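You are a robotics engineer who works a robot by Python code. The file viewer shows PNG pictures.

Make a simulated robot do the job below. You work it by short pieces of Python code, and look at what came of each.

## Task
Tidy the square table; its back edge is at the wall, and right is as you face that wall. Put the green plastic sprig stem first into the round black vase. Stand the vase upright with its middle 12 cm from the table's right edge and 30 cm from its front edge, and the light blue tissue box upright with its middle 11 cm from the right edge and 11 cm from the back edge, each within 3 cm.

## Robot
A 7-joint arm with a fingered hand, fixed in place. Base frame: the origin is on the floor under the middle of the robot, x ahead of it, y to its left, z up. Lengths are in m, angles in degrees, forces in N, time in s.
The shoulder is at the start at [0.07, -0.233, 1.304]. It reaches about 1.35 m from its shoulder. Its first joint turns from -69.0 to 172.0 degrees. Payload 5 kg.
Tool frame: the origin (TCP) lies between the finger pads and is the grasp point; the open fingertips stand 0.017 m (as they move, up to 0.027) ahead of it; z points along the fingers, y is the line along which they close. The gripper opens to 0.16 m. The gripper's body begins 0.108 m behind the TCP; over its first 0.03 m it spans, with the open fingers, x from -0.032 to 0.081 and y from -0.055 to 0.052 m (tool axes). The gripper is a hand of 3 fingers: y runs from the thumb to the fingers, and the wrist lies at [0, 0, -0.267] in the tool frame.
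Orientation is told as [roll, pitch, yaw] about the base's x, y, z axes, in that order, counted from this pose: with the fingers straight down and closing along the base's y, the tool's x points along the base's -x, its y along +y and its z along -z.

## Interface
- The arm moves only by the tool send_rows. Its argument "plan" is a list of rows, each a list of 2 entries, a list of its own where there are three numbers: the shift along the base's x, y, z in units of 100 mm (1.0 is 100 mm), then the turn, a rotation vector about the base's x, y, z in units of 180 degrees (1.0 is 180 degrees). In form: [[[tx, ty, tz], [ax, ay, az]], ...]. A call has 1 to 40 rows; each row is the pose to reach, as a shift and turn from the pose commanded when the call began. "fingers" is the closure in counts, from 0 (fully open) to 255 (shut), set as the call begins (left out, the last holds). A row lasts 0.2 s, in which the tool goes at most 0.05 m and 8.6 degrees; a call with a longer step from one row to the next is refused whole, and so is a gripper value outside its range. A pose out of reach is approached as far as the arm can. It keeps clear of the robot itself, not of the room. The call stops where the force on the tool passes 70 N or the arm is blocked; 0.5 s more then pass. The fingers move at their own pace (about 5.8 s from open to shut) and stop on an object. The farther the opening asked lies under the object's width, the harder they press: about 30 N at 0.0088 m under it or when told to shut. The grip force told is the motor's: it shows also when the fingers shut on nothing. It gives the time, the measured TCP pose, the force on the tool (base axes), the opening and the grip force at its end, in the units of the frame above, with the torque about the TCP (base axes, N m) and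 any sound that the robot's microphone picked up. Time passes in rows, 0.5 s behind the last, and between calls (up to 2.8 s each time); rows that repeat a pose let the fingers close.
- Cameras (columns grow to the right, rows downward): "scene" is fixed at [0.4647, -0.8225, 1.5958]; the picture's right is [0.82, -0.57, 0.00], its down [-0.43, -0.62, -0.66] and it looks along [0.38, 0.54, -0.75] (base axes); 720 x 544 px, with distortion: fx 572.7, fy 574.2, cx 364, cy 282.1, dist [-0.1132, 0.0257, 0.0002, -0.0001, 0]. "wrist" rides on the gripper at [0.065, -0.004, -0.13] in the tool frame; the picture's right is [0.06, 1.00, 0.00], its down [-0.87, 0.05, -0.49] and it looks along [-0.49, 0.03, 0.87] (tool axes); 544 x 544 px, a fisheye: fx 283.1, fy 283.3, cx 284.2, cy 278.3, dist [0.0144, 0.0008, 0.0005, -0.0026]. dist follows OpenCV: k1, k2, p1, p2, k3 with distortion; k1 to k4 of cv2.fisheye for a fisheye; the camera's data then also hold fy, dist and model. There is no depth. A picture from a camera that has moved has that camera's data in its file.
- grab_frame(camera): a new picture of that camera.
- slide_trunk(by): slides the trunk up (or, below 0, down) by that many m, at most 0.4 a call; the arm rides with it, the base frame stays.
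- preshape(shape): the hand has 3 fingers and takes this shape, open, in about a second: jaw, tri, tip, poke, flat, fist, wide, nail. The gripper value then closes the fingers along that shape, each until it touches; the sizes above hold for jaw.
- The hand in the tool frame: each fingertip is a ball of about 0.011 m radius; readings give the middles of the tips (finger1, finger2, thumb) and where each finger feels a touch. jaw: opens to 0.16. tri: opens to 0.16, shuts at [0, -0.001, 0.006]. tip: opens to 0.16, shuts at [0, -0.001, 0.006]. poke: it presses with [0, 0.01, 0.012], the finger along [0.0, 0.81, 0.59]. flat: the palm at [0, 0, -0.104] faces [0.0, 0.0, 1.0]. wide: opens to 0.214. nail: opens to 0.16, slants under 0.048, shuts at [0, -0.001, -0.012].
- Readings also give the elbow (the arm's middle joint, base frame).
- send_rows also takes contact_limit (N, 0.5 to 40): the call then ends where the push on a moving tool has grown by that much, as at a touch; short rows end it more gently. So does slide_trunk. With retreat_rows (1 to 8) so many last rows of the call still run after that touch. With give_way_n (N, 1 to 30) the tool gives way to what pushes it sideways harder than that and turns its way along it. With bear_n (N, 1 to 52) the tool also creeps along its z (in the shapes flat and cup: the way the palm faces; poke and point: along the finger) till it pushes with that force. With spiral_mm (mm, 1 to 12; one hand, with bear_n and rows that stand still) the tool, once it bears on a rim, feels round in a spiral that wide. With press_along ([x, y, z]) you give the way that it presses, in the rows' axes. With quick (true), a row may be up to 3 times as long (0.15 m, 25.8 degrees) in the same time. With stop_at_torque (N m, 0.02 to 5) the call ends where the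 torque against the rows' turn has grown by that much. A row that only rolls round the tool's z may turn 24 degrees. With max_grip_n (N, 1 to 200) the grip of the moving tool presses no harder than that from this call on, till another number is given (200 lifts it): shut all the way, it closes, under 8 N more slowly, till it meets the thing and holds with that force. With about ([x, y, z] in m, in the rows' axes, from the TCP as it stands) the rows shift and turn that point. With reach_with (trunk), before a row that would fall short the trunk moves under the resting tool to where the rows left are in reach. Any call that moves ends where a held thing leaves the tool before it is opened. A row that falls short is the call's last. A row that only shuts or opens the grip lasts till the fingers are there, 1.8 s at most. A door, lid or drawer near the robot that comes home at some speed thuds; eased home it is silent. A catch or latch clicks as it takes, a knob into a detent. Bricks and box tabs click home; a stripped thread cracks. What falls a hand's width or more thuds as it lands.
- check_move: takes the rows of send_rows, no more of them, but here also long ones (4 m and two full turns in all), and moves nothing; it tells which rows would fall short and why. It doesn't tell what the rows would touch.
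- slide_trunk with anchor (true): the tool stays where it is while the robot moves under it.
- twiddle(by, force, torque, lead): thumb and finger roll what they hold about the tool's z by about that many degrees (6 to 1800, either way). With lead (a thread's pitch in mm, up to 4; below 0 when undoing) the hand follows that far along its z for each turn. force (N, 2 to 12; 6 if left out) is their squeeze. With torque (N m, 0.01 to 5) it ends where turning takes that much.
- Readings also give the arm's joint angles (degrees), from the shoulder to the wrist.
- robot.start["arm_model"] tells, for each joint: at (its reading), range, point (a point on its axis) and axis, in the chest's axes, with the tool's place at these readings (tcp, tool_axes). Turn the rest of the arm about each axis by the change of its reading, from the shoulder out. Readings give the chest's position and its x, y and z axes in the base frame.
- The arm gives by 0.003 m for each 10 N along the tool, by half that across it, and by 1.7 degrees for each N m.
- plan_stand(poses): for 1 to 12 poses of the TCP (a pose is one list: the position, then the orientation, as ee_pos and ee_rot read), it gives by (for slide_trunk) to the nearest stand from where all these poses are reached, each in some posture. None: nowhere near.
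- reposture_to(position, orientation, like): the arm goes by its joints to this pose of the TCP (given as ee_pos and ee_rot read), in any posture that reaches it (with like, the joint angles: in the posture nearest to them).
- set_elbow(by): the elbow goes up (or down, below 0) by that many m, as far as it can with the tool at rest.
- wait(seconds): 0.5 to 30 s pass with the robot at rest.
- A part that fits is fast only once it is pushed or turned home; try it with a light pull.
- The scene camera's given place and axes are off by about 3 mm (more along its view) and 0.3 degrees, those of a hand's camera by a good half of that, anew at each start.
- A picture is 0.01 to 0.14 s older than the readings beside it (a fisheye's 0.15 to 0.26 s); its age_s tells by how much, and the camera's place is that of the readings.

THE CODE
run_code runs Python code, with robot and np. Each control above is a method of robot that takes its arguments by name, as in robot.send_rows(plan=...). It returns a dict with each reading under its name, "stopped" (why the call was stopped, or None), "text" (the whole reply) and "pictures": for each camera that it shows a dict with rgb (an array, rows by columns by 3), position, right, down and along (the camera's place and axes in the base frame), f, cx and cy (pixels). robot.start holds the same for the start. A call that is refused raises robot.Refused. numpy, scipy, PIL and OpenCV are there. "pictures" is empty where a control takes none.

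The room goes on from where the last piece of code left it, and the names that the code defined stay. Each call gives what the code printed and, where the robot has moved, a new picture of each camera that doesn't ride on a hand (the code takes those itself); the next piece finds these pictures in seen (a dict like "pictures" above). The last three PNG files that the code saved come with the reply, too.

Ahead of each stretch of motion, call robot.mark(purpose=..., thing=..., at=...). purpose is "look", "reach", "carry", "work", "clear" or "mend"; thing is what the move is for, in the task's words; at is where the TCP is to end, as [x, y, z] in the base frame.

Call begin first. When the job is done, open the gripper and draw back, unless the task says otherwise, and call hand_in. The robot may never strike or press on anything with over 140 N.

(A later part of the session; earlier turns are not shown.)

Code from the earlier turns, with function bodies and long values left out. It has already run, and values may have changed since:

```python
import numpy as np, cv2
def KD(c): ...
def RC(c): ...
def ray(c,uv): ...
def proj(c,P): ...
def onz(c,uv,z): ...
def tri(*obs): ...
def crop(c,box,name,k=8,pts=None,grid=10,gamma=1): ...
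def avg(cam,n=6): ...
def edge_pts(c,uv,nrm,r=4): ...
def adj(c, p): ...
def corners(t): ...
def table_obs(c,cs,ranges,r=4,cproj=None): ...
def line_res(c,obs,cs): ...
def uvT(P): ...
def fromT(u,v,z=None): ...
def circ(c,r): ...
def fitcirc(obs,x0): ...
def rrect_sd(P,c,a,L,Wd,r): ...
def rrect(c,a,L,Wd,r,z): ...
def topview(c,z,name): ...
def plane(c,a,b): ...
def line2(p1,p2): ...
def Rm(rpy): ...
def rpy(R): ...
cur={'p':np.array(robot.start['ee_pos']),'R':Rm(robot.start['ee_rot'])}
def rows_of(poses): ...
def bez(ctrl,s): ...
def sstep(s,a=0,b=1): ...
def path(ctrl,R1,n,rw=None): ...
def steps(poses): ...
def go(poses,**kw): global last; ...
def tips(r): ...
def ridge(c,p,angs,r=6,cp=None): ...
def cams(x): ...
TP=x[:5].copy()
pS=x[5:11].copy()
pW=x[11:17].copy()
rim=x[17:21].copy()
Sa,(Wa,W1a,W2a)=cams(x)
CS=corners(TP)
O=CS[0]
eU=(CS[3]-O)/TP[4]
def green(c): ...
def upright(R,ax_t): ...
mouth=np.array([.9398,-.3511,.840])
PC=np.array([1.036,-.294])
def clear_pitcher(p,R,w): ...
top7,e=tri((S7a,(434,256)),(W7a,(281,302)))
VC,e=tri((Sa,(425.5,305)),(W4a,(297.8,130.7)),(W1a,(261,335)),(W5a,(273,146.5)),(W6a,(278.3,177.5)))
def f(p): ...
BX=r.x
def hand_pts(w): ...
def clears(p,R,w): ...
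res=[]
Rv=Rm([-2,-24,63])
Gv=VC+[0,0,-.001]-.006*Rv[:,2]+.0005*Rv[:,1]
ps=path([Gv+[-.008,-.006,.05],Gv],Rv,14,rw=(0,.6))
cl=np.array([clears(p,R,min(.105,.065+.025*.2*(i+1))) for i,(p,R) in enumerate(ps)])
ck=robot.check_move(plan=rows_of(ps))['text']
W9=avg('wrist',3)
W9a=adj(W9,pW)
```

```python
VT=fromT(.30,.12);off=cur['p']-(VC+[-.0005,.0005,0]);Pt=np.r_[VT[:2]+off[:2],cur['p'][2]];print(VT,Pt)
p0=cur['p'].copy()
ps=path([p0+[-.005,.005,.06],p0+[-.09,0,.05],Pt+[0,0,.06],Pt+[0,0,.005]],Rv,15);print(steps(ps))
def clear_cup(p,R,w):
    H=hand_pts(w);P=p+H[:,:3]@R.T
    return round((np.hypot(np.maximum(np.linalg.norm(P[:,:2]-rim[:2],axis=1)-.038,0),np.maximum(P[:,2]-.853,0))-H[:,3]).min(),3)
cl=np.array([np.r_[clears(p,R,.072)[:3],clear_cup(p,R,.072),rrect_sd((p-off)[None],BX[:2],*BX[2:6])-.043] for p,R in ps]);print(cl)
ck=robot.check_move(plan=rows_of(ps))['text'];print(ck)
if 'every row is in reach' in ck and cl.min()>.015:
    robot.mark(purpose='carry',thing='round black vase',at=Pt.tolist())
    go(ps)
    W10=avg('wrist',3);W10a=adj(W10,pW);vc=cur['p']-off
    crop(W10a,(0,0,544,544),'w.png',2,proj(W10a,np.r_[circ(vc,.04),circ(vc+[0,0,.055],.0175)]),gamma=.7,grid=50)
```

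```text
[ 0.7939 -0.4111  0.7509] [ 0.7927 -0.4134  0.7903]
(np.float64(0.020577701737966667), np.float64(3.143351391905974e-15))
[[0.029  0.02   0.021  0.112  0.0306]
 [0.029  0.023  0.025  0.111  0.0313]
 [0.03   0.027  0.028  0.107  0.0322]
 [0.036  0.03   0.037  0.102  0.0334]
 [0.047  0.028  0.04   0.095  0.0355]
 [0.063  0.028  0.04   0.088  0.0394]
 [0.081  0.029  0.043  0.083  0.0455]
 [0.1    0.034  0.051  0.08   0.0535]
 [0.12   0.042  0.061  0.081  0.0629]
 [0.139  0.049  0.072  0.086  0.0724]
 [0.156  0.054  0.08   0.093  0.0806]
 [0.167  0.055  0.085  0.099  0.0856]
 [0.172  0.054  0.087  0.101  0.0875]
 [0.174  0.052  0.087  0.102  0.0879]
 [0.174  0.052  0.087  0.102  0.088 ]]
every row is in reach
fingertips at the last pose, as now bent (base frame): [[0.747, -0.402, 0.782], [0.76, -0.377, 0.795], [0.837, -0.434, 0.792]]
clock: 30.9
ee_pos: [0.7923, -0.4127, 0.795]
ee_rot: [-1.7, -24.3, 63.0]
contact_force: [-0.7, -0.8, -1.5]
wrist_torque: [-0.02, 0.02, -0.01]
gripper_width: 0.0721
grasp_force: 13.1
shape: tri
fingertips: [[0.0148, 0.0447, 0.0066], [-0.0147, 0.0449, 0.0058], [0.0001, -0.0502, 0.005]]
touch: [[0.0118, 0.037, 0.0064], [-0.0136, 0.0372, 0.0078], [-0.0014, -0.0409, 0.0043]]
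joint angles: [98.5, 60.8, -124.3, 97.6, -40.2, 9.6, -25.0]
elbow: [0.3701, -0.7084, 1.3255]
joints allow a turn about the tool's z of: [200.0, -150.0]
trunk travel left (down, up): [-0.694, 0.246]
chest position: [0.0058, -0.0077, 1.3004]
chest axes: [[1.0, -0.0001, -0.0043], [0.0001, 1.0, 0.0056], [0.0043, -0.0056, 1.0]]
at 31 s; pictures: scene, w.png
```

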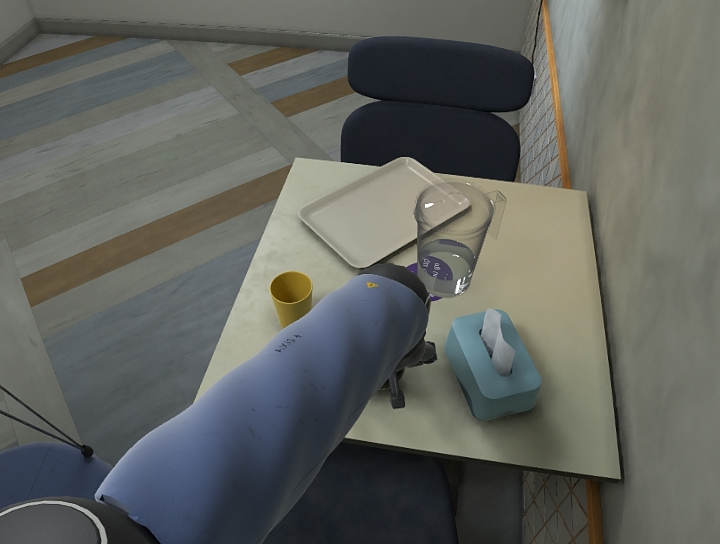

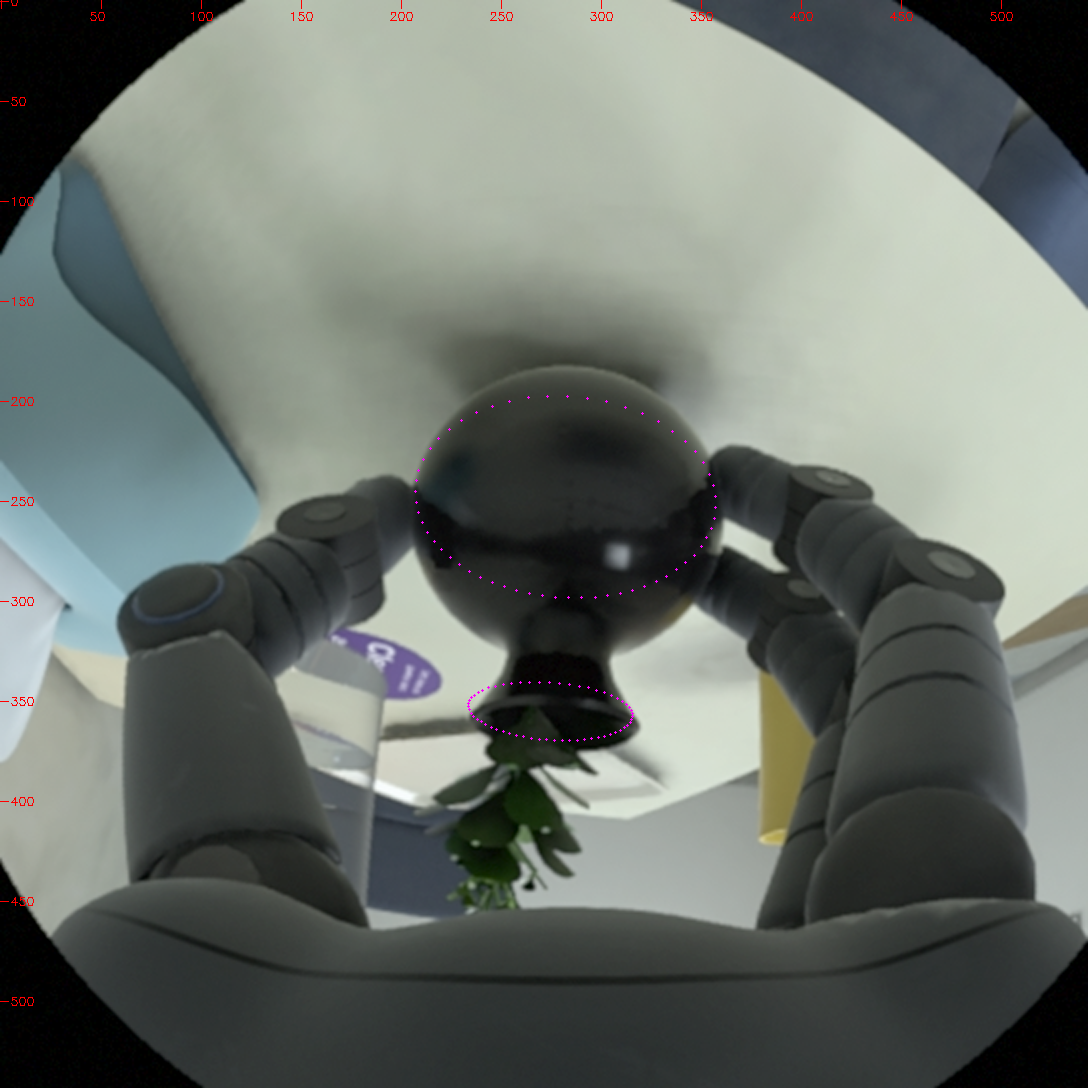

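```python
robot.mark(purpose='carry',thing='round black vase',at=Pt.tolist())
p0=cur['p'].copy()
go([(p0-[0,0,z],Rv) for z in(.002,.0035,.0048,.0058,.0065)],contact_limit=2.5)
W11=avg('wrist',3);W11a=adj(W11,pW)
crop(W11a,(0,0,544,544),'w.png',2,proj(W11a,np.linspace(CS[0],CS[3],80)),gamma=.7,grid=50)
```

```text
clock: 32.3
ee_pos: [0.7912, -0.4141, 0.789]
ee_rot: [-1.7, -24.3, 63.0]
contact_force: [-0.9, 0.1, -0.8]
wrist_torque: [0.04, 0.0, -0.01]
gripper_width: 0.0721
grasp_force: 13.0
shape: tri
fingertips: [[0.0148, 0.0447, 0.0066], [-0.0147, 0.0449, 0.0058], [0.0001, -0.0502, 0.005]]
touch: [[0.012, 0.0368, 0.0058], [-0.0133, 0.0368, 0.0083], [-0.0004, -0.0407, 0.0038]]
joint angles: [98.0, 60.7, -124.3, 97.3, -39.8, 9.5, -25.2]
elbow: [0.3712, -0.707, 1.3225]
joints allow a turn about the tool's z of: [200.0, -150.0]
trunk travel left (down, up): [-0.694, 0.246]
chest position: [0.0056, -0.0076, 1.3004]
chest axes: [[1.0, 0.0, -0.0041], [0.0, 1.0, 0.0055], [0.0041, -0.0055, 1.0]]
at 32 s; pictures: scene, w.png
```

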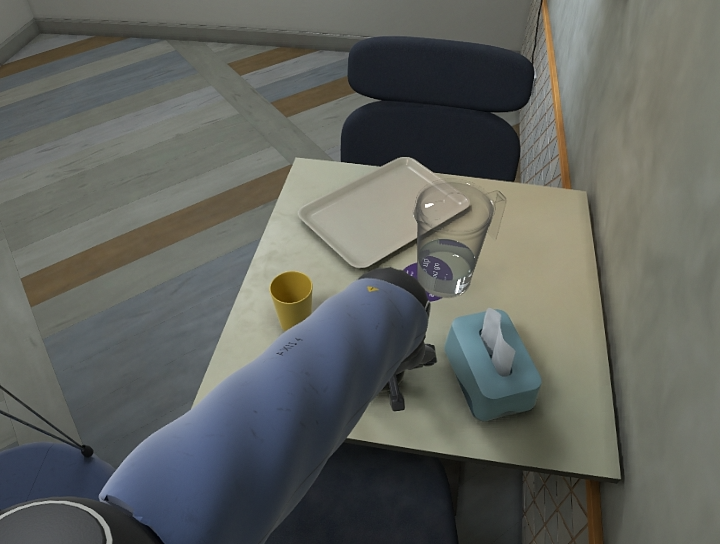

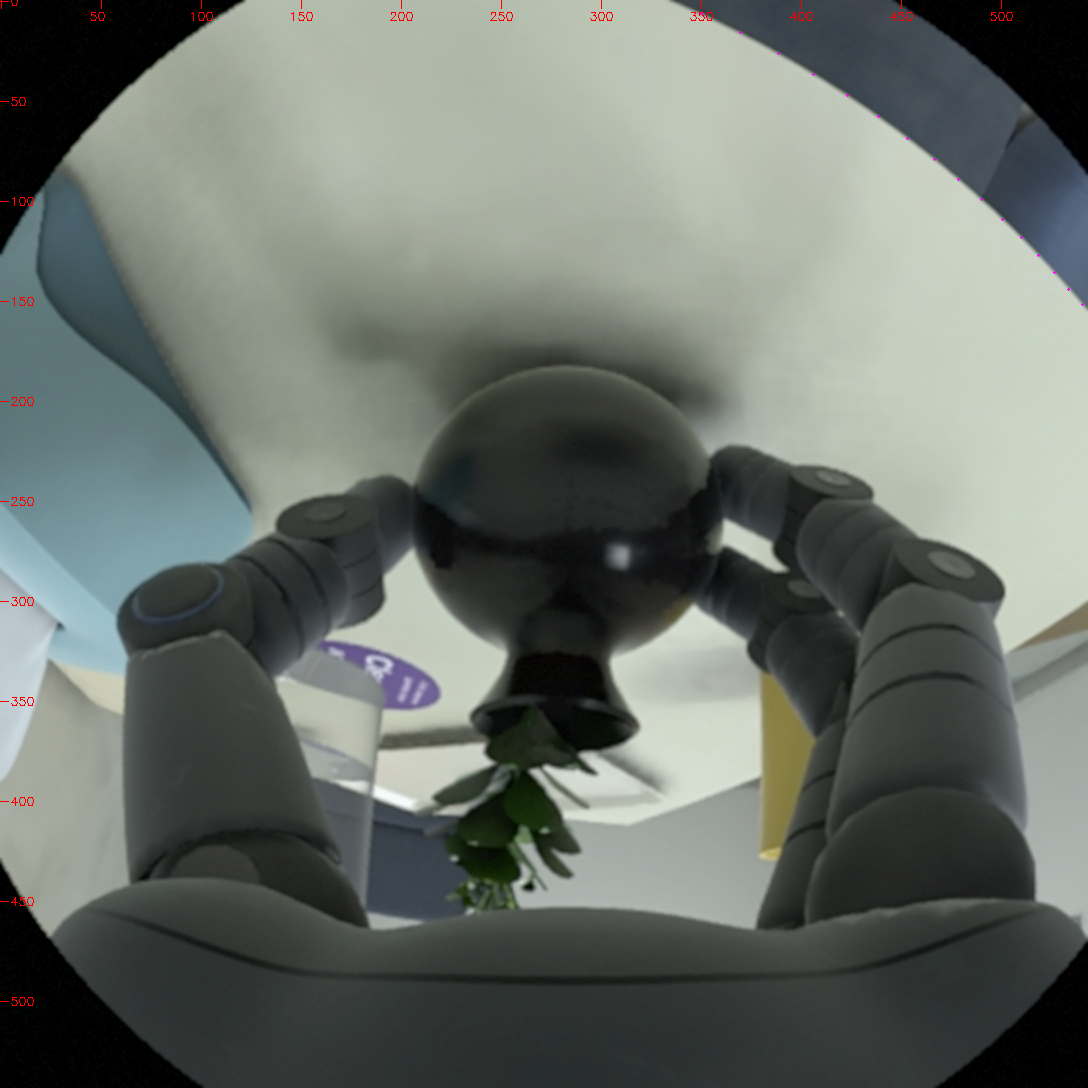

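```python
p0=cur['p'].copy()
robot.mark(purpose='carry',thing='round black vase',at=(p0-[0,0,.002]).tolist())
go([(p0-[0,0,z],Rv) for z in(.0008,.0016,.0024,.003)],contact_limit=2)
```

```text
clock: 33.3
ee_pos: [0.7913, -0.4145, 0.7889]
ee_rot: [-1.6, -24.3, 63.0]
contact_force: [-0.2, -0.5, -0.2]
wrist_torque: [0.03, 0.06, -0.01]
gripper_width: 0.0721
grasp_force: 12.7
shape: tri
fingertips: [[0.0148, 0.0447, 0.0066], [-0.0147, 0.0449, 0.0058], [0.0001, -0.0502, 0.005]]
touch: [[0.0122, 0.0379, 0.0059], [-0.0131, 0.0373, 0.0077], [-0.0011, -0.0414, 0.0042]]
joint angles: [97.9, 60.7, -124.3, 97.2, -39.8, 9.7, -25.3]
elbow: [0.3708, -0.708, 1.3206]
joints allow a turn about the tool's z of: [200.0, -150.0]
trunk travel left (down, up): [-0.691, 0.249]
chest position: [0.0056, -0.0075, 1.3004]
chest axes: [[1.0, 0.0, -0.004], [0.0, 1.0, 0.0055], [0.004, -0.0055, 1.0]]
stopped in row 2: the force on the tool changed by as much as was asked; the commanded pose now lies on the row's line, as far along as the tool got
at 33 s; pictures: scene
```

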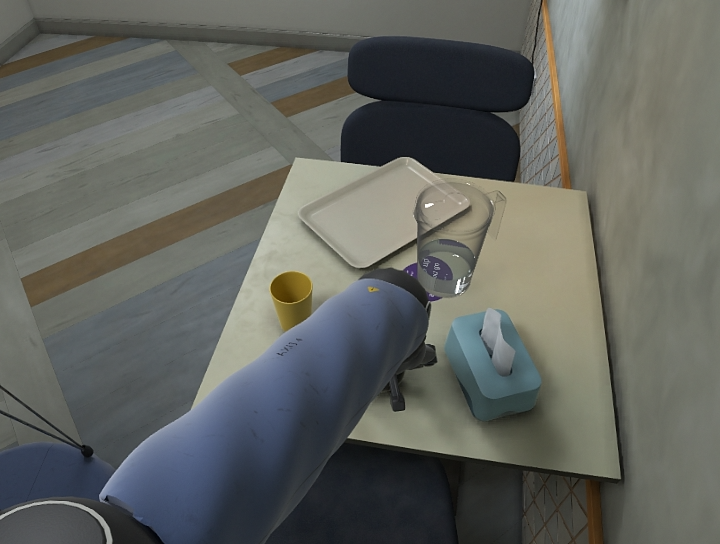

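```python
cur['p']=p0-[0,0,.0003];cur['R']=Rv
sh=np.r_[(cur['p']-off-VC)[:2],0];VC0=VC.copy();VC=VC+sh;mouth=mouth+sh;top7=top7+sh
d=ray(Sa,(620,0));P=Sa['position']+d*(.71-(Sa['position']-O)@eU)/(d@eU);print('mark on wall',uvT(P),P[2],[proj(Sa,fromT(.71,.11,z)) for z in(.9,1.,1.1,1.2)])
Rb=Rm([0,0,np.degrees(BX[2])]);Gb=np.r_[BX[:2],.805]+.001*Rb[:,1];preb=Gb+[0,0,.075]
p0=cur['p'].copy()
ps=[(p0,Rv)]*4+path([p0-.17*Rv[:,2],p0+[-.02,-.09,.19],preb+[0,0,.10],preb+[0,0,.09],preb],Rb,20,rw=(.25,.8));print(steps(ps))
cl=np.array([clears(p,R,min(.14,.072+.025*.2*(i+1))) for i,(p,R) in enumerate(ps)]);print(np.c_[np.array([p for p,R in ps]),cl][3:])
ck=robot.check_move(plan=rows_of(ps))['text'];print(ck)
if 'every row is in reach' in ck and cl[4:].min()>.007 and cl[:,1:3].min()>.011:
    robot.mark(purpose='clear',thing='round black vase',at=p0.tolist())
    go(ps[:2],fingers=30)
    robot.mark(purpose='reach',thing='light blue tissue box',at=Gb.tolist())
    go(ps[4:])
    W12=avg('wrist',4);S12=avg('scene',4);W12a=adj(W12,pW);S12a=adj(S12,pS);print(tips(last))
    crop(W12a,(0,0,544,544),'w.png',2,proj(W12a,np.r_[circ(VC,.04),rrect(BX[:2],*BX[2:6],BX[6]),np.linspace(CS[0],CS[3],80),np.linspace(CS[2],CS[3],80)]),gamma=.8,grid=50)
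```

```text
mark on wall [0.71   0.9748] 1.089301530084666 [array([656.4932, 368.4351]), array([685.1496, 327.5139]), array([719.2059, 277.8256]), array([760.0855, 216.6818])]
(np.float64(0.028943384133535265), np.float64(5.043574303263758))
[[ 0.7927 -0.4134  0.7885  0.172   0.049   0.087   0.017   0.006   0.013 ]
 [ 0.7921 -0.4144  0.7911  0.172   0.048   0.087   0.02    0.008   0.015 ]
 [ 0.7904 -0.4172  0.7985  0.173   0.049   0.088   0.027   0.011   0.023 ]
 [ 0.7878 -0.4217  0.8101  0.176   0.049   0.089   0.037   0.017   0.034 ]
 [ 0.7848 -0.4278  0.8254  0.18    0.051   0.088   0.039   0.026   0.049 ]
 [ 0.7818 -0.4355  0.844   0.184   0.053   0.087   0.041   0.038   0.068 ]
 [ 0.7798 -0.4446  0.8652  0.189   0.058   0.084   0.045   0.054   0.089 ]
 [ 0.7803 -0.4552  0.8884  0.193   0.069   0.08    0.053   0.072   0.112 ]
 [ 0.7858 -0.4669  0.9123  0.194   0.083   0.071   0.06    0.091   0.136 ]
 [ 0.7991 -0.479   0.9342  0.192   0.098   0.062   0.065   0.106   0.159 ]
 [ 0.8203 -0.4895  0.9507  0.186   0.112   0.056   0.067   0.117   0.177 ]
 [ 0.8462 -0.4978  0.9606  0.179   0.121   0.055   0.069   0.124   0.189 ]
 [ 0.8737 -0.5039  0.9648  0.173   0.125   0.058   0.071   0.129   0.194 ]
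 [ 0.9005 -0.5083  0.9635  0.169   0.123   0.059   0.075   0.132   0.194 ]
 [ 0.9244 -0.5113  0.9555  0.165   0.115   0.062   0.079   0.132   0.187 ]
 [ 0.9406 -0.5129  0.9394  0.155   0.1     0.062   0.078   0.125   0.171 ]
 [ 0.9469 -0.5134  0.9203  0.148   0.083   0.059   0.073   0.112   0.152 ]
 [ 0.9485 -0.5135  0.9036  0.142   0.067   0.056   0.069   0.101   0.135 ]
 [ 0.9488 -0.5135  0.8909  0.134   0.056   0.054   0.067   0.092   0.122 ]
 [ 0.9489 -0.5135  0.8828  0.129   0.048   0.052   0.066   0.086   0.114 ]
 [ 0.9489 -0.5135  0.88    0.127   0.046   0.051   0.066   0.084   0.112 ]]
every row is in reach
fingertips at the last pose, as now bent (base frame): [[0.901, -0.511, 0.875], [0.912, -0.483, 0.875], [0.995, -0.53, 0.876]]
clock: 35.2
ee_pos: [0.7914, -0.4146, 0.789]
ee_rot: [-1.7, -24.3, 63.0]
contact_force: [-0.2, 0.1, -0.1]
mean force: [-0.27, -0.04, -0.07]
wrist_torque: [-0.01, 0.03, -0.01]
gripper_width: 0.1404
grasp_force: 0.0
shape: tri
fingertips: [[0.0149, 0.0805, 0.0063], [-0.0151, 0.0799, 0.0069], [0.0005, -0.0829, 0.0043]]
joint angles: [97.9, 60.7, -124.3, 97.2, -39.9, 9.6, -25.3]
elbow: [0.3678, -0.7083, 1.3236]
joints allow a turn about the tool's z of: [200.0, -150.0]
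trunk travel left (down, up): [-0.691, 0.249]
chest position: [0.0056, -0.0076, 1.3004]
chest axes: [[1.0, 0.0, -0.004], [0.0, 1.0, 0.0055], [0.004, -0.0055, 1.0]]
clock: 39.7
ee_pos: [0.947, -0.5142, 0.8809]
ee_rot: [0.1, -0.1, 69.1]
contact_force: [0.9, 0.2, 0.2]
wrist_torque: [-0.01, 0.0, -0.01]
gripper_width: 0.1404
grasp_force: 0.1
shape: tri
fingertips: [[0.0149, 0.0805, 0.0063], [-0.0151, 0.0799, 0.0069], [0.0005, -0.0829, 0.0043]]
joint angles: [101.7, 37.8, -126.2, 60.6, -68.3, 21.8, -44.9]
elbow: [0.5319, -0.5534, 1.3725]
joints allow a turn about the tool's z of: [220.0, -130.0]
trunk travel left (down, up): [-0.691, 0.249]
chest position: [0.0062, -0.0063, 1.2995]
chest axes: [[1.0, 0.0001, -0.0054], [0.0, 1.0, 0.0048], [0.0054, -0.0048, 1.0]]
[[ 0.8665 -0.4994  0.8747]
 [ 0.8777 -0.4716  0.8742]
 [ 1.0243 -0.5442  0.8765]]
at 40 s; pictures: scene, w.png
```

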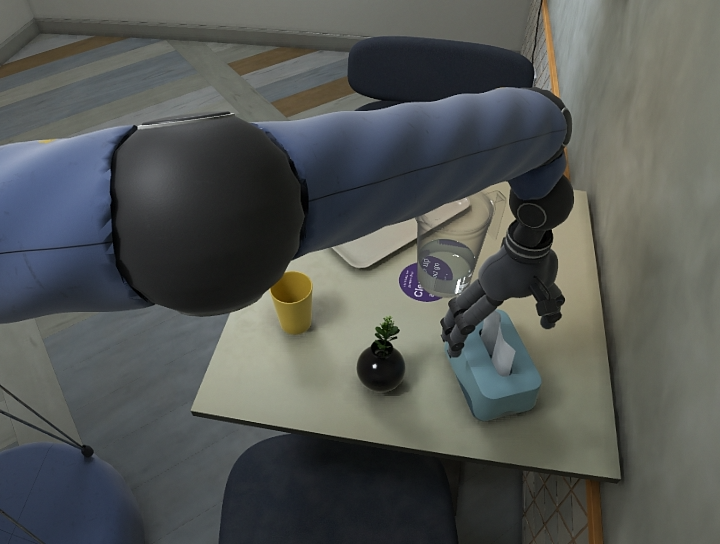

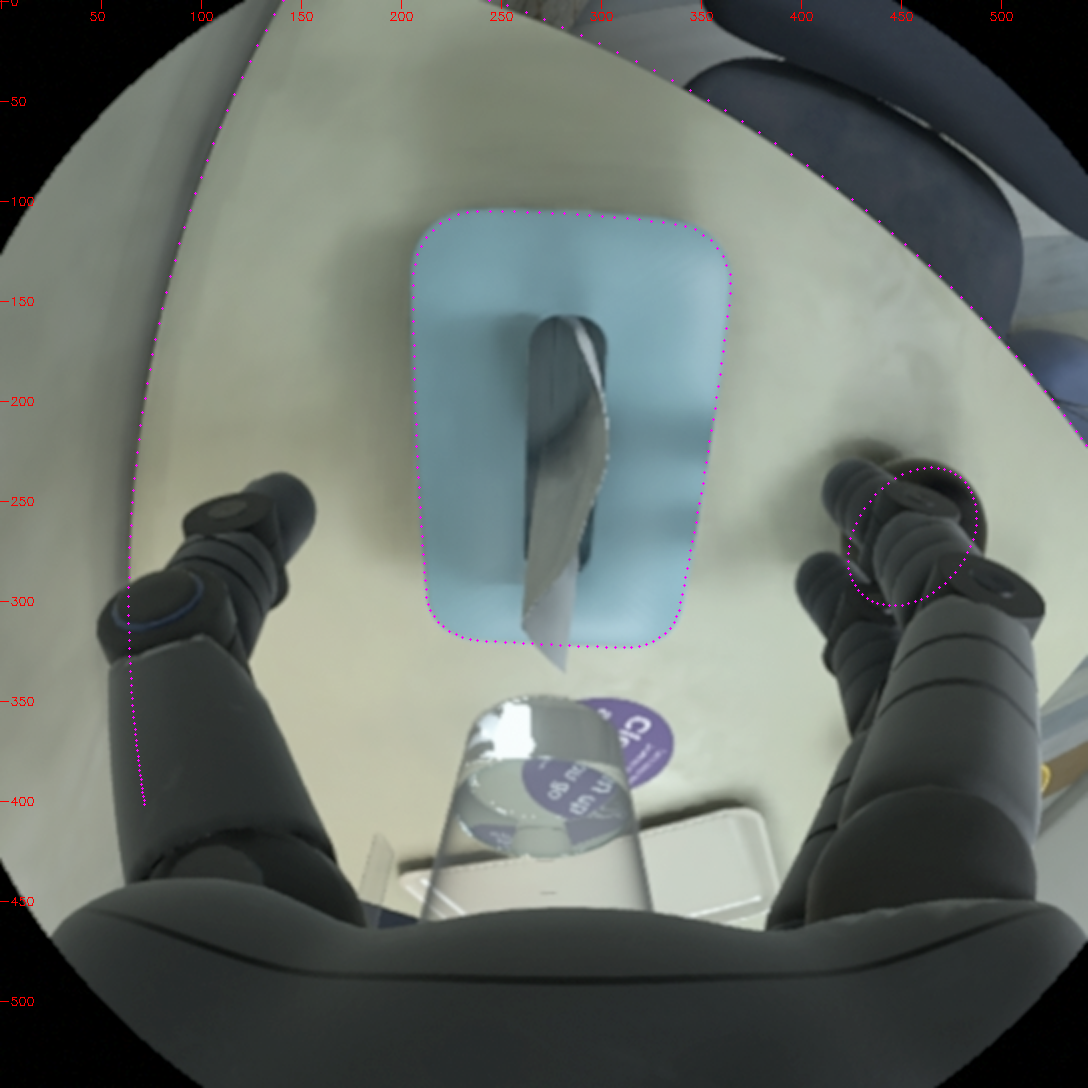

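```python
print('vase',uvT(onz(S12a,(381.3,367),.786)))
robot.mark(purpose='reach',thing='light blue tissue box',at=Gb.tolist())
go(path([Gb],Rb,7),fingers=45)
if not last['stopped'] and 'touch' not in last:
    go([(Gb,Rb)]*2,fingers=255,max_grip_n=16)
W13=avg('wrist',3);W13a=adj(W13,pW)
crop(W13a,(0,0,544,544),'w.png',2,proj(W13a,rrect(BX[:2],*BX[2:6],BX[6])),gamma=.8,grid=50)
```

```text
vase [0.3015 0.1185]
clock: 41.5
ee_pos: [0.9483, -0.5139, 0.805]
ee_rot: [0.1, -0.1, 69.1]
contact_force: [-0.3, 0.1, 0.1]
wrist_torque: [0.03, 0.01, -0.01]
gripper_width: 0.1295
grasp_force: 0.1
shape: tri
fingertips: [[0.0149, 0.0766, 0.0056], [-0.0149, 0.0763, 0.0067], [0.0001, -0.0775, 0.0055]]
joint angles: [95.1, 36.9, -123.6, 57.1, -65.4, 19.4, -45.8]
elbow: [0.5353, -0.546, 1.3187]
joints allow a turn about the tool's z of: [230.0, -140.0]
trunk travel left (down, up): [-0.691, 0.249]
chest position: [0.0063, -0.0078, 1.2985]
chest axes: [[1.0, 0.0, -0.0054], [0.0, 1.0, 0.0048], [0.0054, -0.0048, 1.0]]
clock: 43.3
ee_pos: [0.9488, -0.5142, 0.8049]
ee_rot: [0.0, -0.1, 69.1]
contact_force: [-0.1, 0.0, 0.9]
mean force: [-0.28, 0.11, 0.16]
wrist_torque: [-0.05, -0.07, 0.02]
gripper_width: 0.1005
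grasp_force: 15.6
shape: tri
fingertips: [[0.0156, 0.0596, 0.006], [-0.0142, 0.0607, 0.0059], [0.0004, -0.0662, 0.0048]]
touch: [[0.0153, 0.0518, 0.0076], [-0.015, 0.0526, 0.0069], [-0.0004, -0.057, 0.0062]]
joint angles: [95.0, 36.9, -123.6, 57.0, -65.4, 19.4, -45.9]
elbow: [0.5353, -0.546, 1.3187]
joints allow a turn about the tool's z of: [230.0, -140.0]
trunk travel left (down, up): [-0.691, 0.249]
chest position: [0.0063, -0.0077, 1.2985]
chest axes: [[1.0, 0.0, -0.0054], [0.0, 1.0, 0.0048], [0.0054, -0.0048, 1.0]]
at 43 s; pictures: scene, w.png
```

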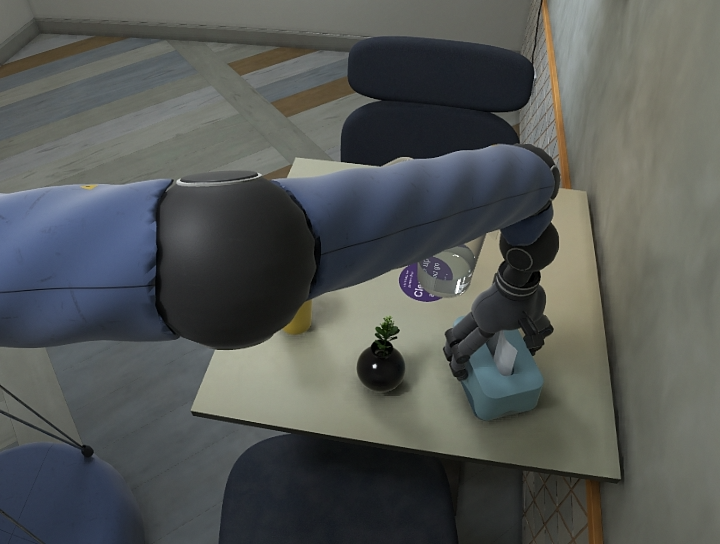

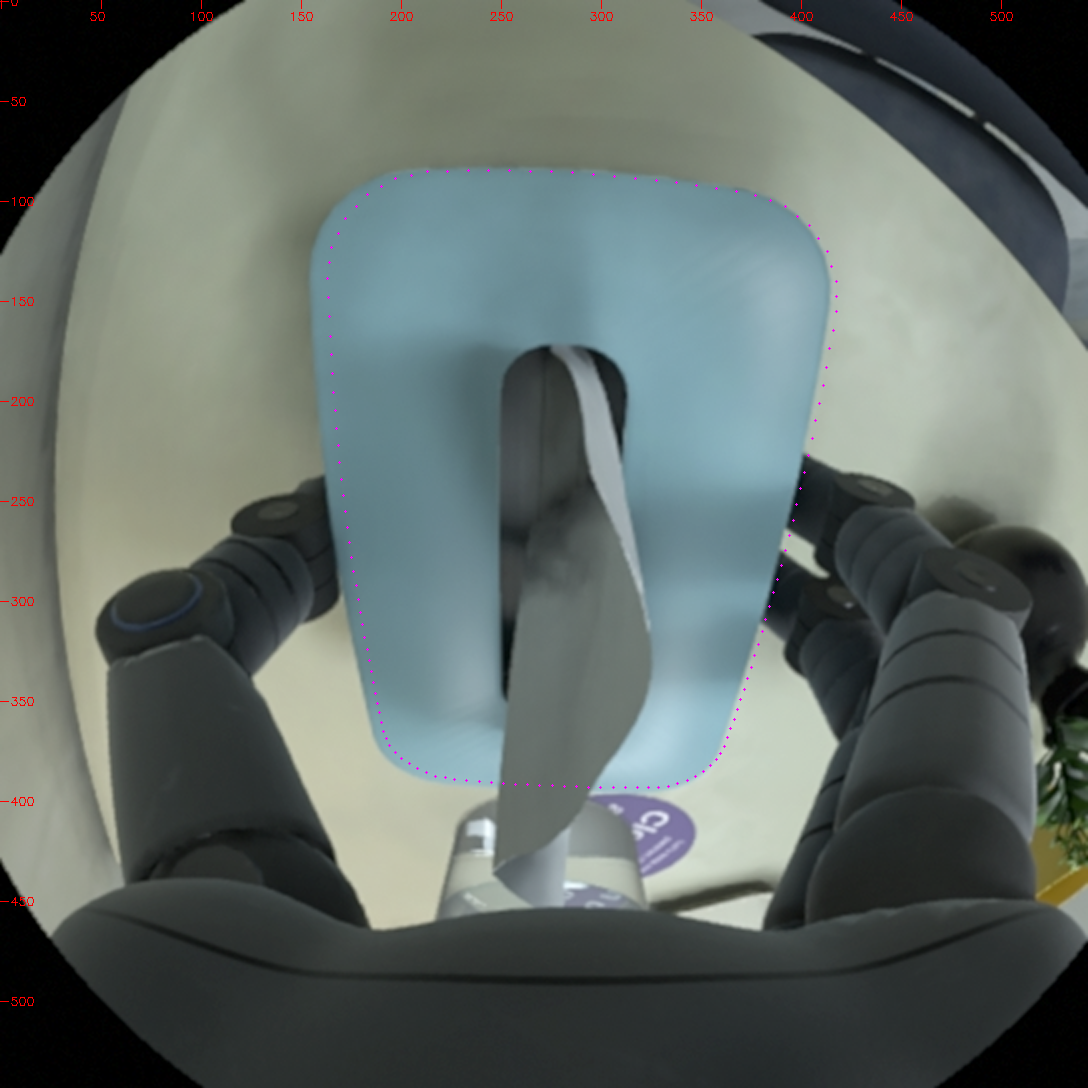

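```python
Rb2=Rm([0,0,np.degrees(TP[3])]);BT=fromT(TP[4]-.11,.11,.805)+.003*Rb2[:,1];p0=cur['p'].copy()
print('forearm end radius',np.linalg.norm(np.cross(p0+[0,0,.35]-Sa['position'],ray(Sa,(560,180)))),np.linalg.norm(np.cross(p0+[0,0,.267]-Sa['position'],ray(Sa,(560,240)))))
ps=path([p0+[0,0,.035],BT+[0,0,.04],BT+[0,0,.005]],Rb2,13,rw=(.1,.85));print(steps(ps),BT)
H=hand_pts(.13);print('most u',max((uvT(p+H[:,:3]@R.T)[:,0]+H[:,3]).max() for p,R in ps))
ck=robot.check_move(plan=rows_of(ps+[(BT+[0,0,.13],Rb2)]))['text'];print(ck)
if 'every row is in reach' in ck:
    robot.mark(purpose='carry',thing='light blue tissue box',at=BT.tolist())
    go(ps)
    W14=avg('wrist',3);W14a=adj(W14,pW)
    crop(W14a,(0,0,544,544),'w.png',2,proj(W14a,rrect(fromT(TP[4]-.11,.11)[:2],TP[3],*BX[3:6],BX[6]+.005)),gamma=.8,grid=50)
```

```text
forearm end radius 0.02518129773736905 0.04061868851241547
(np.float64(0.015679894010037474), np.float64(5.49945278240925)) [ 0.9886 -0.6201  0.805 ]
most u 0.6773863547861496
every row is in reach
fingertips at the last pose, as now bent (base frame): [[0.935, -0.587, 0.93], [0.956, -0.566, 0.93], [1.035, -0.666, 0.931]]
clock: 47.0
ee_pos: [0.9882, -0.6191, 0.8116]
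ee_rot: [0.3, -0.1, 45.4]
contact_force: [-0.5, -1.0, -2.0]
wrist_torque: [-0.03, 0.01, -0.03]
gripper_width: 0.0999
grasp_force: 15.7
shape: tri
fingertips: [[0.0149, 0.0583, 0.0069], [-0.015, 0.0594, 0.0074], [0.0004, -0.0662, 0.0048]]
touch: [[0.0143, 0.0504, 0.0064], [-0.0154, 0.0511, 0.0071], [-0.0007, -0.0575, 0.0055]]
joint angles: [88.8, 29.3, -125.9, 26.6, -70.6, 31.5, -42.1]
elbow: [0.5724, -0.4838, 1.2658]
joints allow a turn about the tool's z of: [220.0, -140.0]
trunk travel left (down, up): [-0.691, 0.249]
chest position: [0.0066, -0.0082, 1.2984]
chest axes: [[1.0, 0.0001, -0.0057], [-0.0001, 1.0, 0.0051], [0.0057, -0.0051, 1.0]]
at 47 s; pictures: scene, w.png
```

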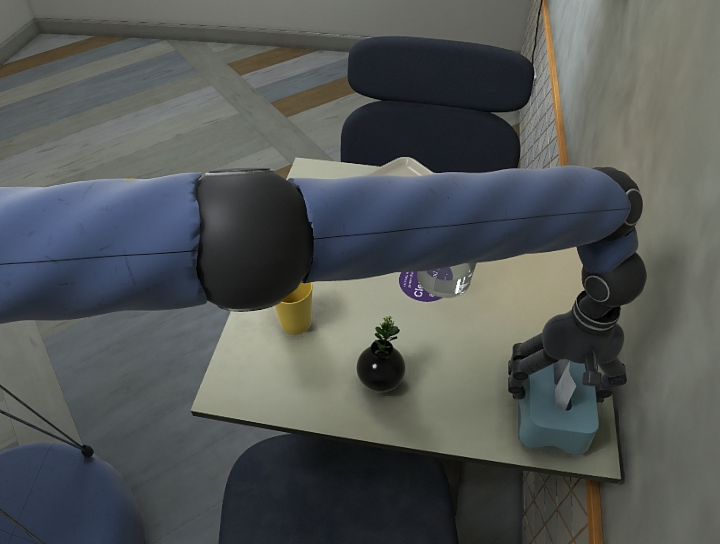

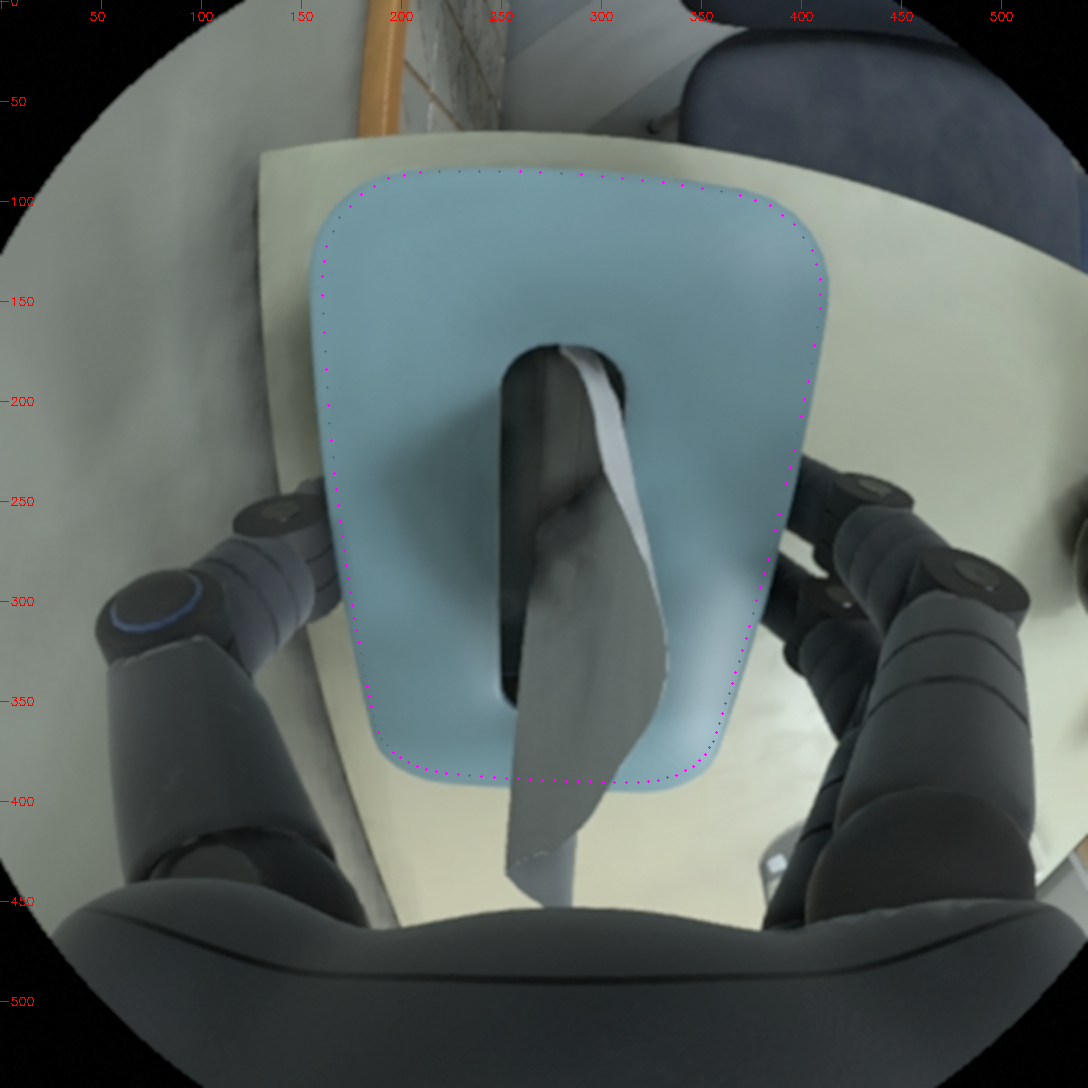

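```python
p0=cur['p'].copy()
robot.mark(purpose='carry',thing='light blue tissue box',at=BT.tolist())
go([(p0-[0,0,z],Rb2) for z in(.002,.004,.0055,.0068,.008,.009,.010,.011)],contact_limit=3)
```

```text
clock: 48.9
ee_pos: [0.9871, -0.6175, 0.8052]
ee_rot: [0.3, -0.1, 45.3]
contact_force: [-0.1, -0.4, -0.9]
wrist_torque: [0.01, -0.04, -0.01]
gripper_width: 0.0998
grasp_force: 15.7
shape: tri
fingertips: [[0.0149, 0.0583, 0.0069], [-0.015, 0.0594, 0.0074], [0.0004, -0.0662, 0.0048]]
touch: [[0.0161, 0.0506, 0.007], [-0.0155, 0.0507, 0.007], [0.0008, -0.0571, 0.006]]
joint angles: [88.3, 29.1, -125.8, 26.1, -70.3, 31.5, -42.1]
elbow: [0.5762, -0.4803, 1.2609]
joints allow a turn about the tool's z of: [220.0, -150.0]
trunk travel left (down, up): [-0.689, 0.251]
chest position: [0.0068, -0.008, 1.2984]
chest axes: [[1.0, 0.0001, -0.0058], [-0.0001, 1.0, 0.005], [0.0058, -0.005, 1.0]]
stopped in row 7: the force on the tool changed by as much as was asked; the commanded pose now lies on the row's line, as far along as the tool got
at 49 s; pictures: scene
```

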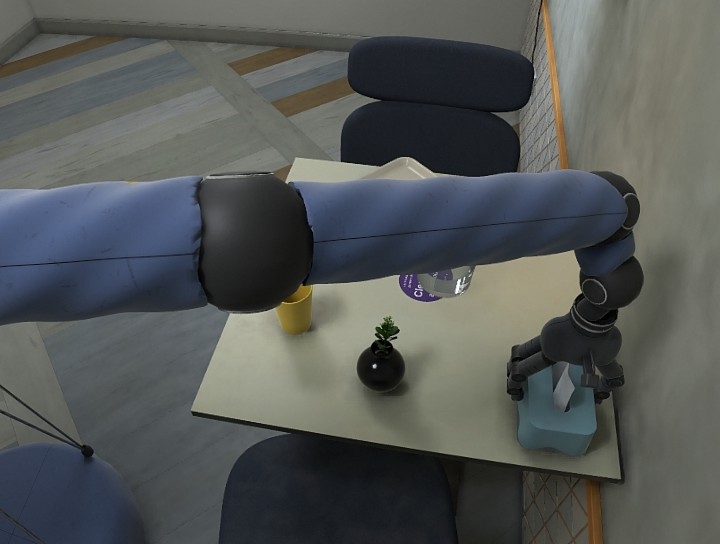

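```python
cur['R']=Rb2;p0=cur['p'].copy();E=np.array([.90,-.50,1.03])
ps=path([p0+[0,0,.13],p0+[0,0,.20],E],Rb2,13);print(steps(ps));print(np.array([p-p0 for p,R in ps]))
ck=robot.check_move(plan=rows_of(ps))['text'];print(ck)
if 'every row is in reach' in ck:
    robot.mark(purpose='clear',thing='light blue tissue box',at=E.tolist())
    go([(p0,Rb2)],fingers=45)
    if last['gripper_width']>.12: go(ps)
    SF=adj(avg('scene',6),pS);WF=adj(avg('wrist',4),pW)
    tg=np.r_[rrect(fromT(TP[4]-.11,.11)[:2],TP[3],*BX[3:6],BX[6]),circ(fromT(.3,.12,.786),.04),circ(rim,rim[3]),circ(np.r_[PC,.751],.053),np.linspace(CS[0],CS[3],80),np.linspace(CS[2],CS[3],80)]
    crop(SF,(250,230,650,500),'a.png',3,proj(SF,tg),grid=50)
    crop(WF,(0,0,544,544),'w.png',2,proj(WF,tg),gamma=.8,grid=50)
    crop(SF,(340,305,425,400),'b.png',10,gamma=.6)
```

```text
(np.float64(0.03527167289480108), np.float64(0.0))
[[-0.      0.      0.0052]
 [-0.      0.      0.0196]
 [-0.0001  0.0002  0.0416]
 [-0.0006  0.0009  0.0694]
 [-0.0024  0.0032  0.1013]
 [-0.0068  0.0092  0.135 ]
 [-0.0162  0.0218  0.1666]
 [-0.0307  0.0414  0.1909]
 [-0.0473  0.0639  0.2064]
 [-0.063   0.0849  0.2157]
 [-0.0756  0.102   0.2211]
 [-0.0841  0.1134  0.2239]
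 [-0.0871  0.1175  0.2248]]
every row is in reach
fingertips at the last pose, as now bent (base frame): [[0.849, -0.471, 1.023], [0.87, -0.449, 1.023], [0.948, -0.548, 1.025]]
clock: 50.4
ee_pos: [0.9879, -0.6187, 0.8051]
ee_rot: [0.3, -0.1, 45.3]
contact_force: [0.1, 0.9, 0.8]
mean force: [0.11, -0.04, -0.5]
wrist_torque: [-0.04, 0.02, 0.01]
gripper_width: 0.1317
grasp_force: 0.0
shape: tri
fingertips: [[0.015, 0.0769, 0.0067], [-0.0156, 0.0762, 0.0076], [-0.0002, -0.078, 0.0054]]
joint angles: [88.3, 29.1, -125.9, 26.0, -70.3, 31.6, -42.1]
elbow: [0.5762, -0.4803, 1.2609]
joints allow a turn about the tool's z of: [220.0, -150.0]
trunk travel left (down, up): [-0.689, 0.251]
chest position: [0.0067, -0.0077, 1.2985]
chest axes: [[1.0, 0.0, -0.0058], [0.0, 1.0, 0.0048], [0.0058, -0.0048, 1.0]]
clock: 54.0
ee_pos: [0.9011, -0.499, 1.0292]
ee_rot: [0.3, 0.0, 45.3]
contact_force: [0.8, 0.2, 0.2]
wrist_torque: [0.0, 0.01, -0.03]
gripper_width: 0.1318
grasp_force: 0.0
shape: tri
fingertips: [[0.015, 0.0769, 0.0067], [-0.0156, 0.0762, 0.0076], [-0.0002, -0.078, 0.0054]]
joint angles: [113.3, 42.3, -123.5, 71.4, -79.1, 21.5, -19.1]
elbow: [0.4777, -0.5859, 1.4511]
joints allow a turn about the tool's z of: [190.0, -160.0]
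trunk travel left (down, up): [-0.689, 0.251]
chest position: [0.0059, -0.0078, 1.2984]
chest axes: [[1.0, 0.0, -0.0052], [0.0, 1.0, 0.0048], [0.0052, -0.0048, 1.0]]
at 54 s; pictures: scene, a.png, w.png, b.png
```

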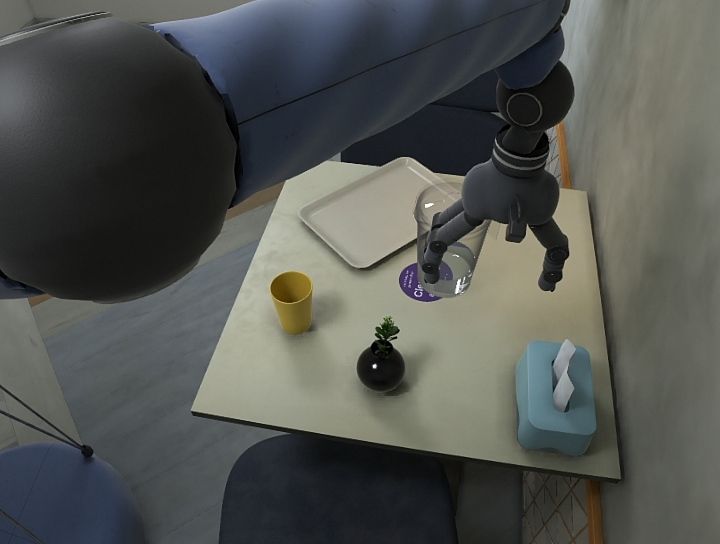

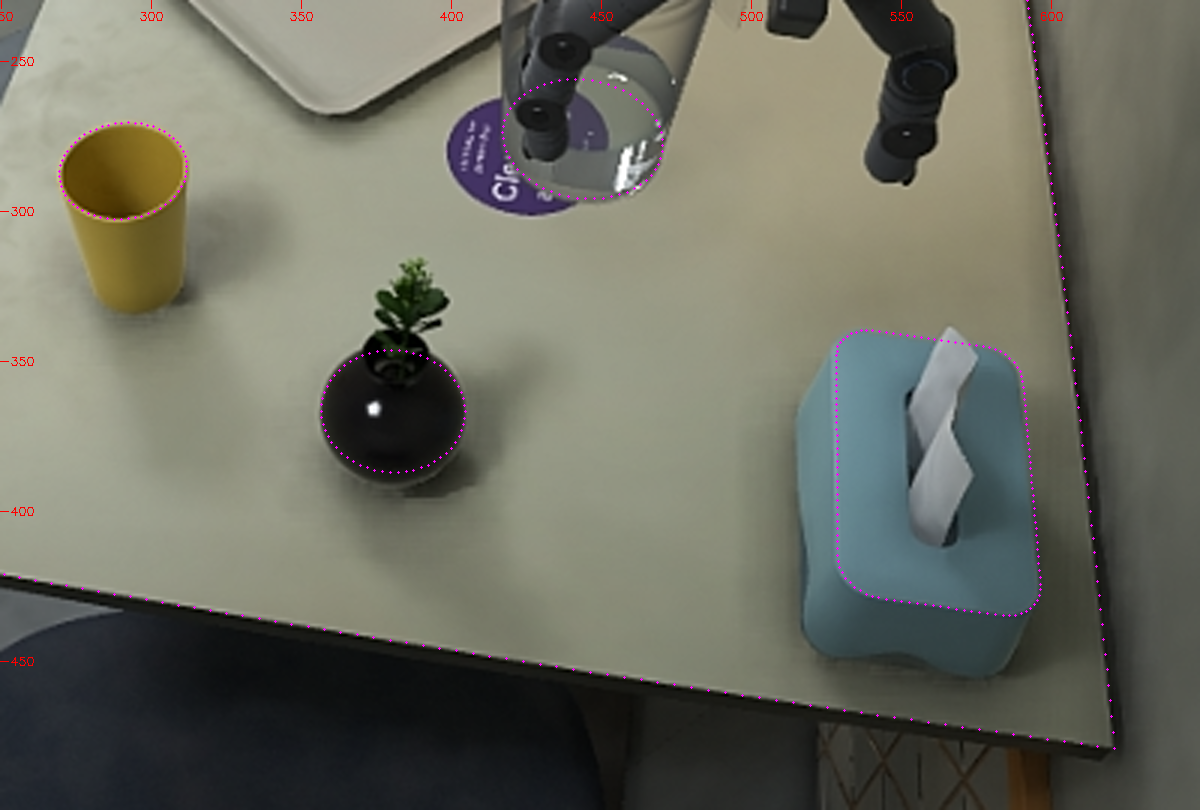

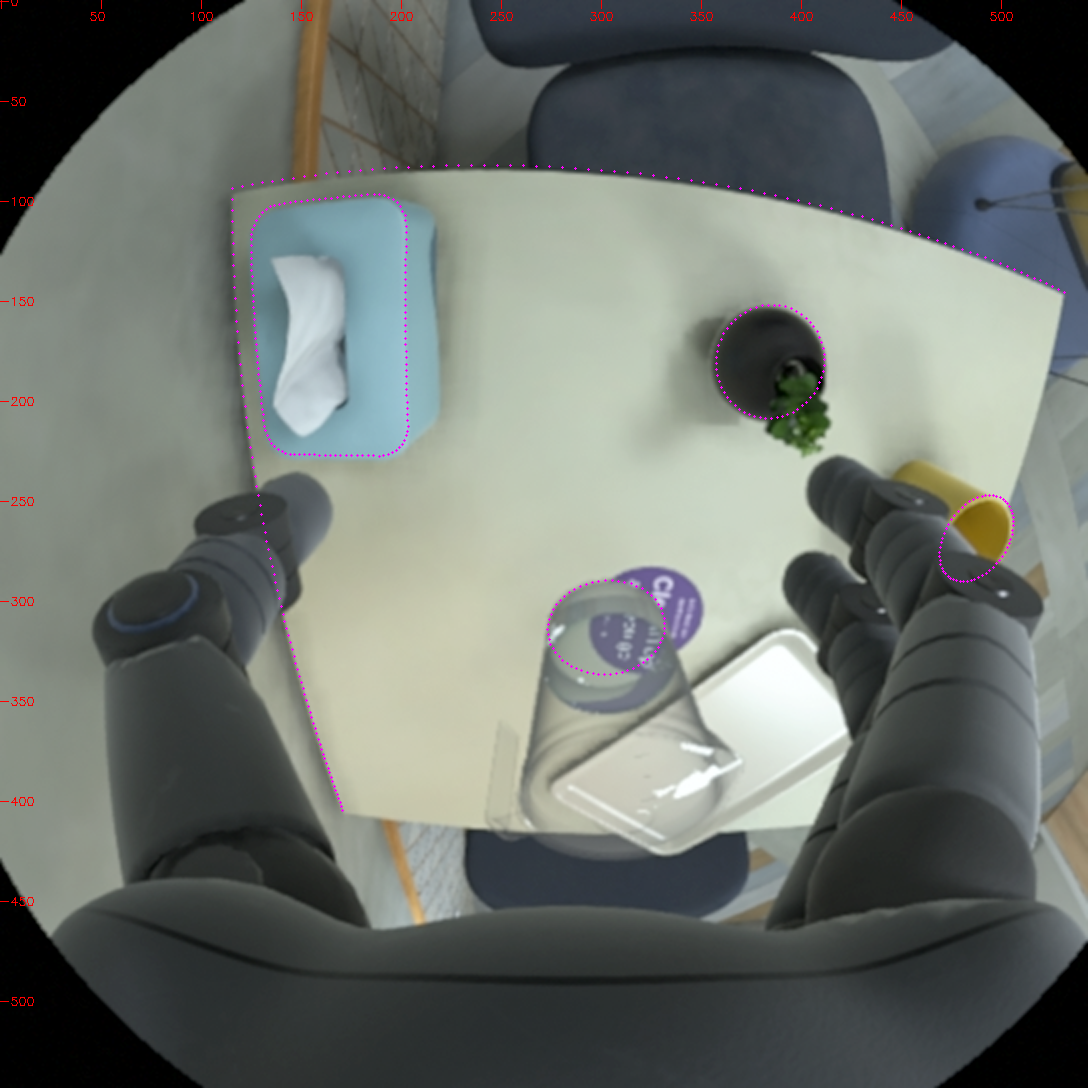

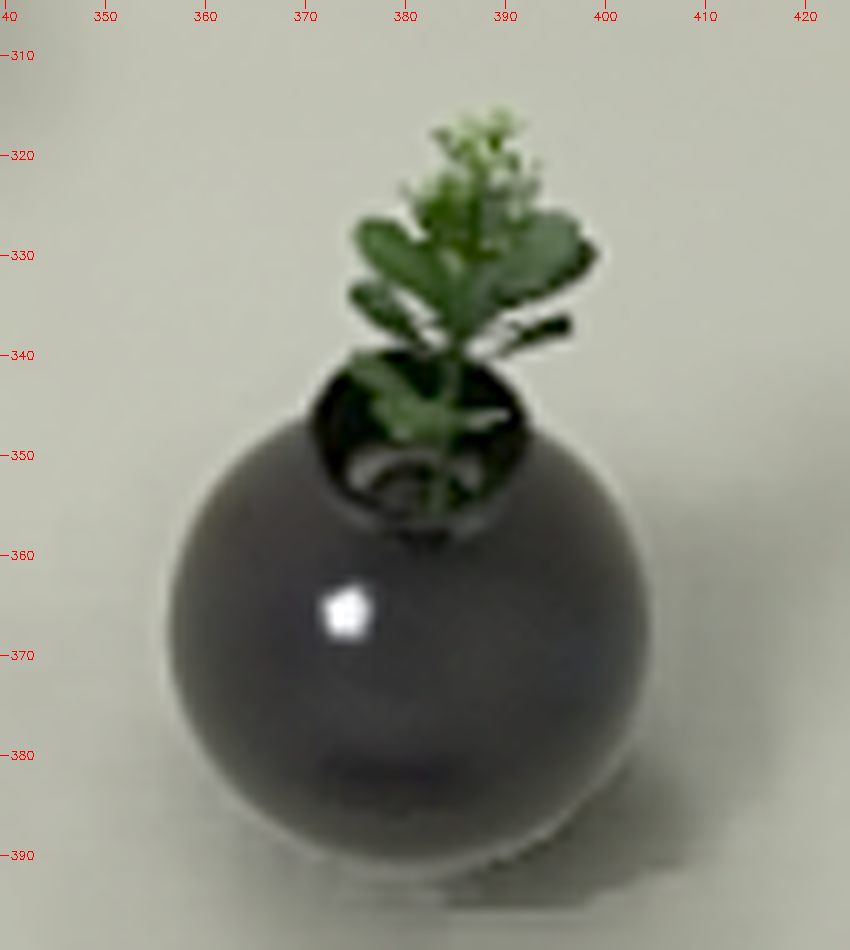

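Request:
hand_in()

```text
Handed in.
```

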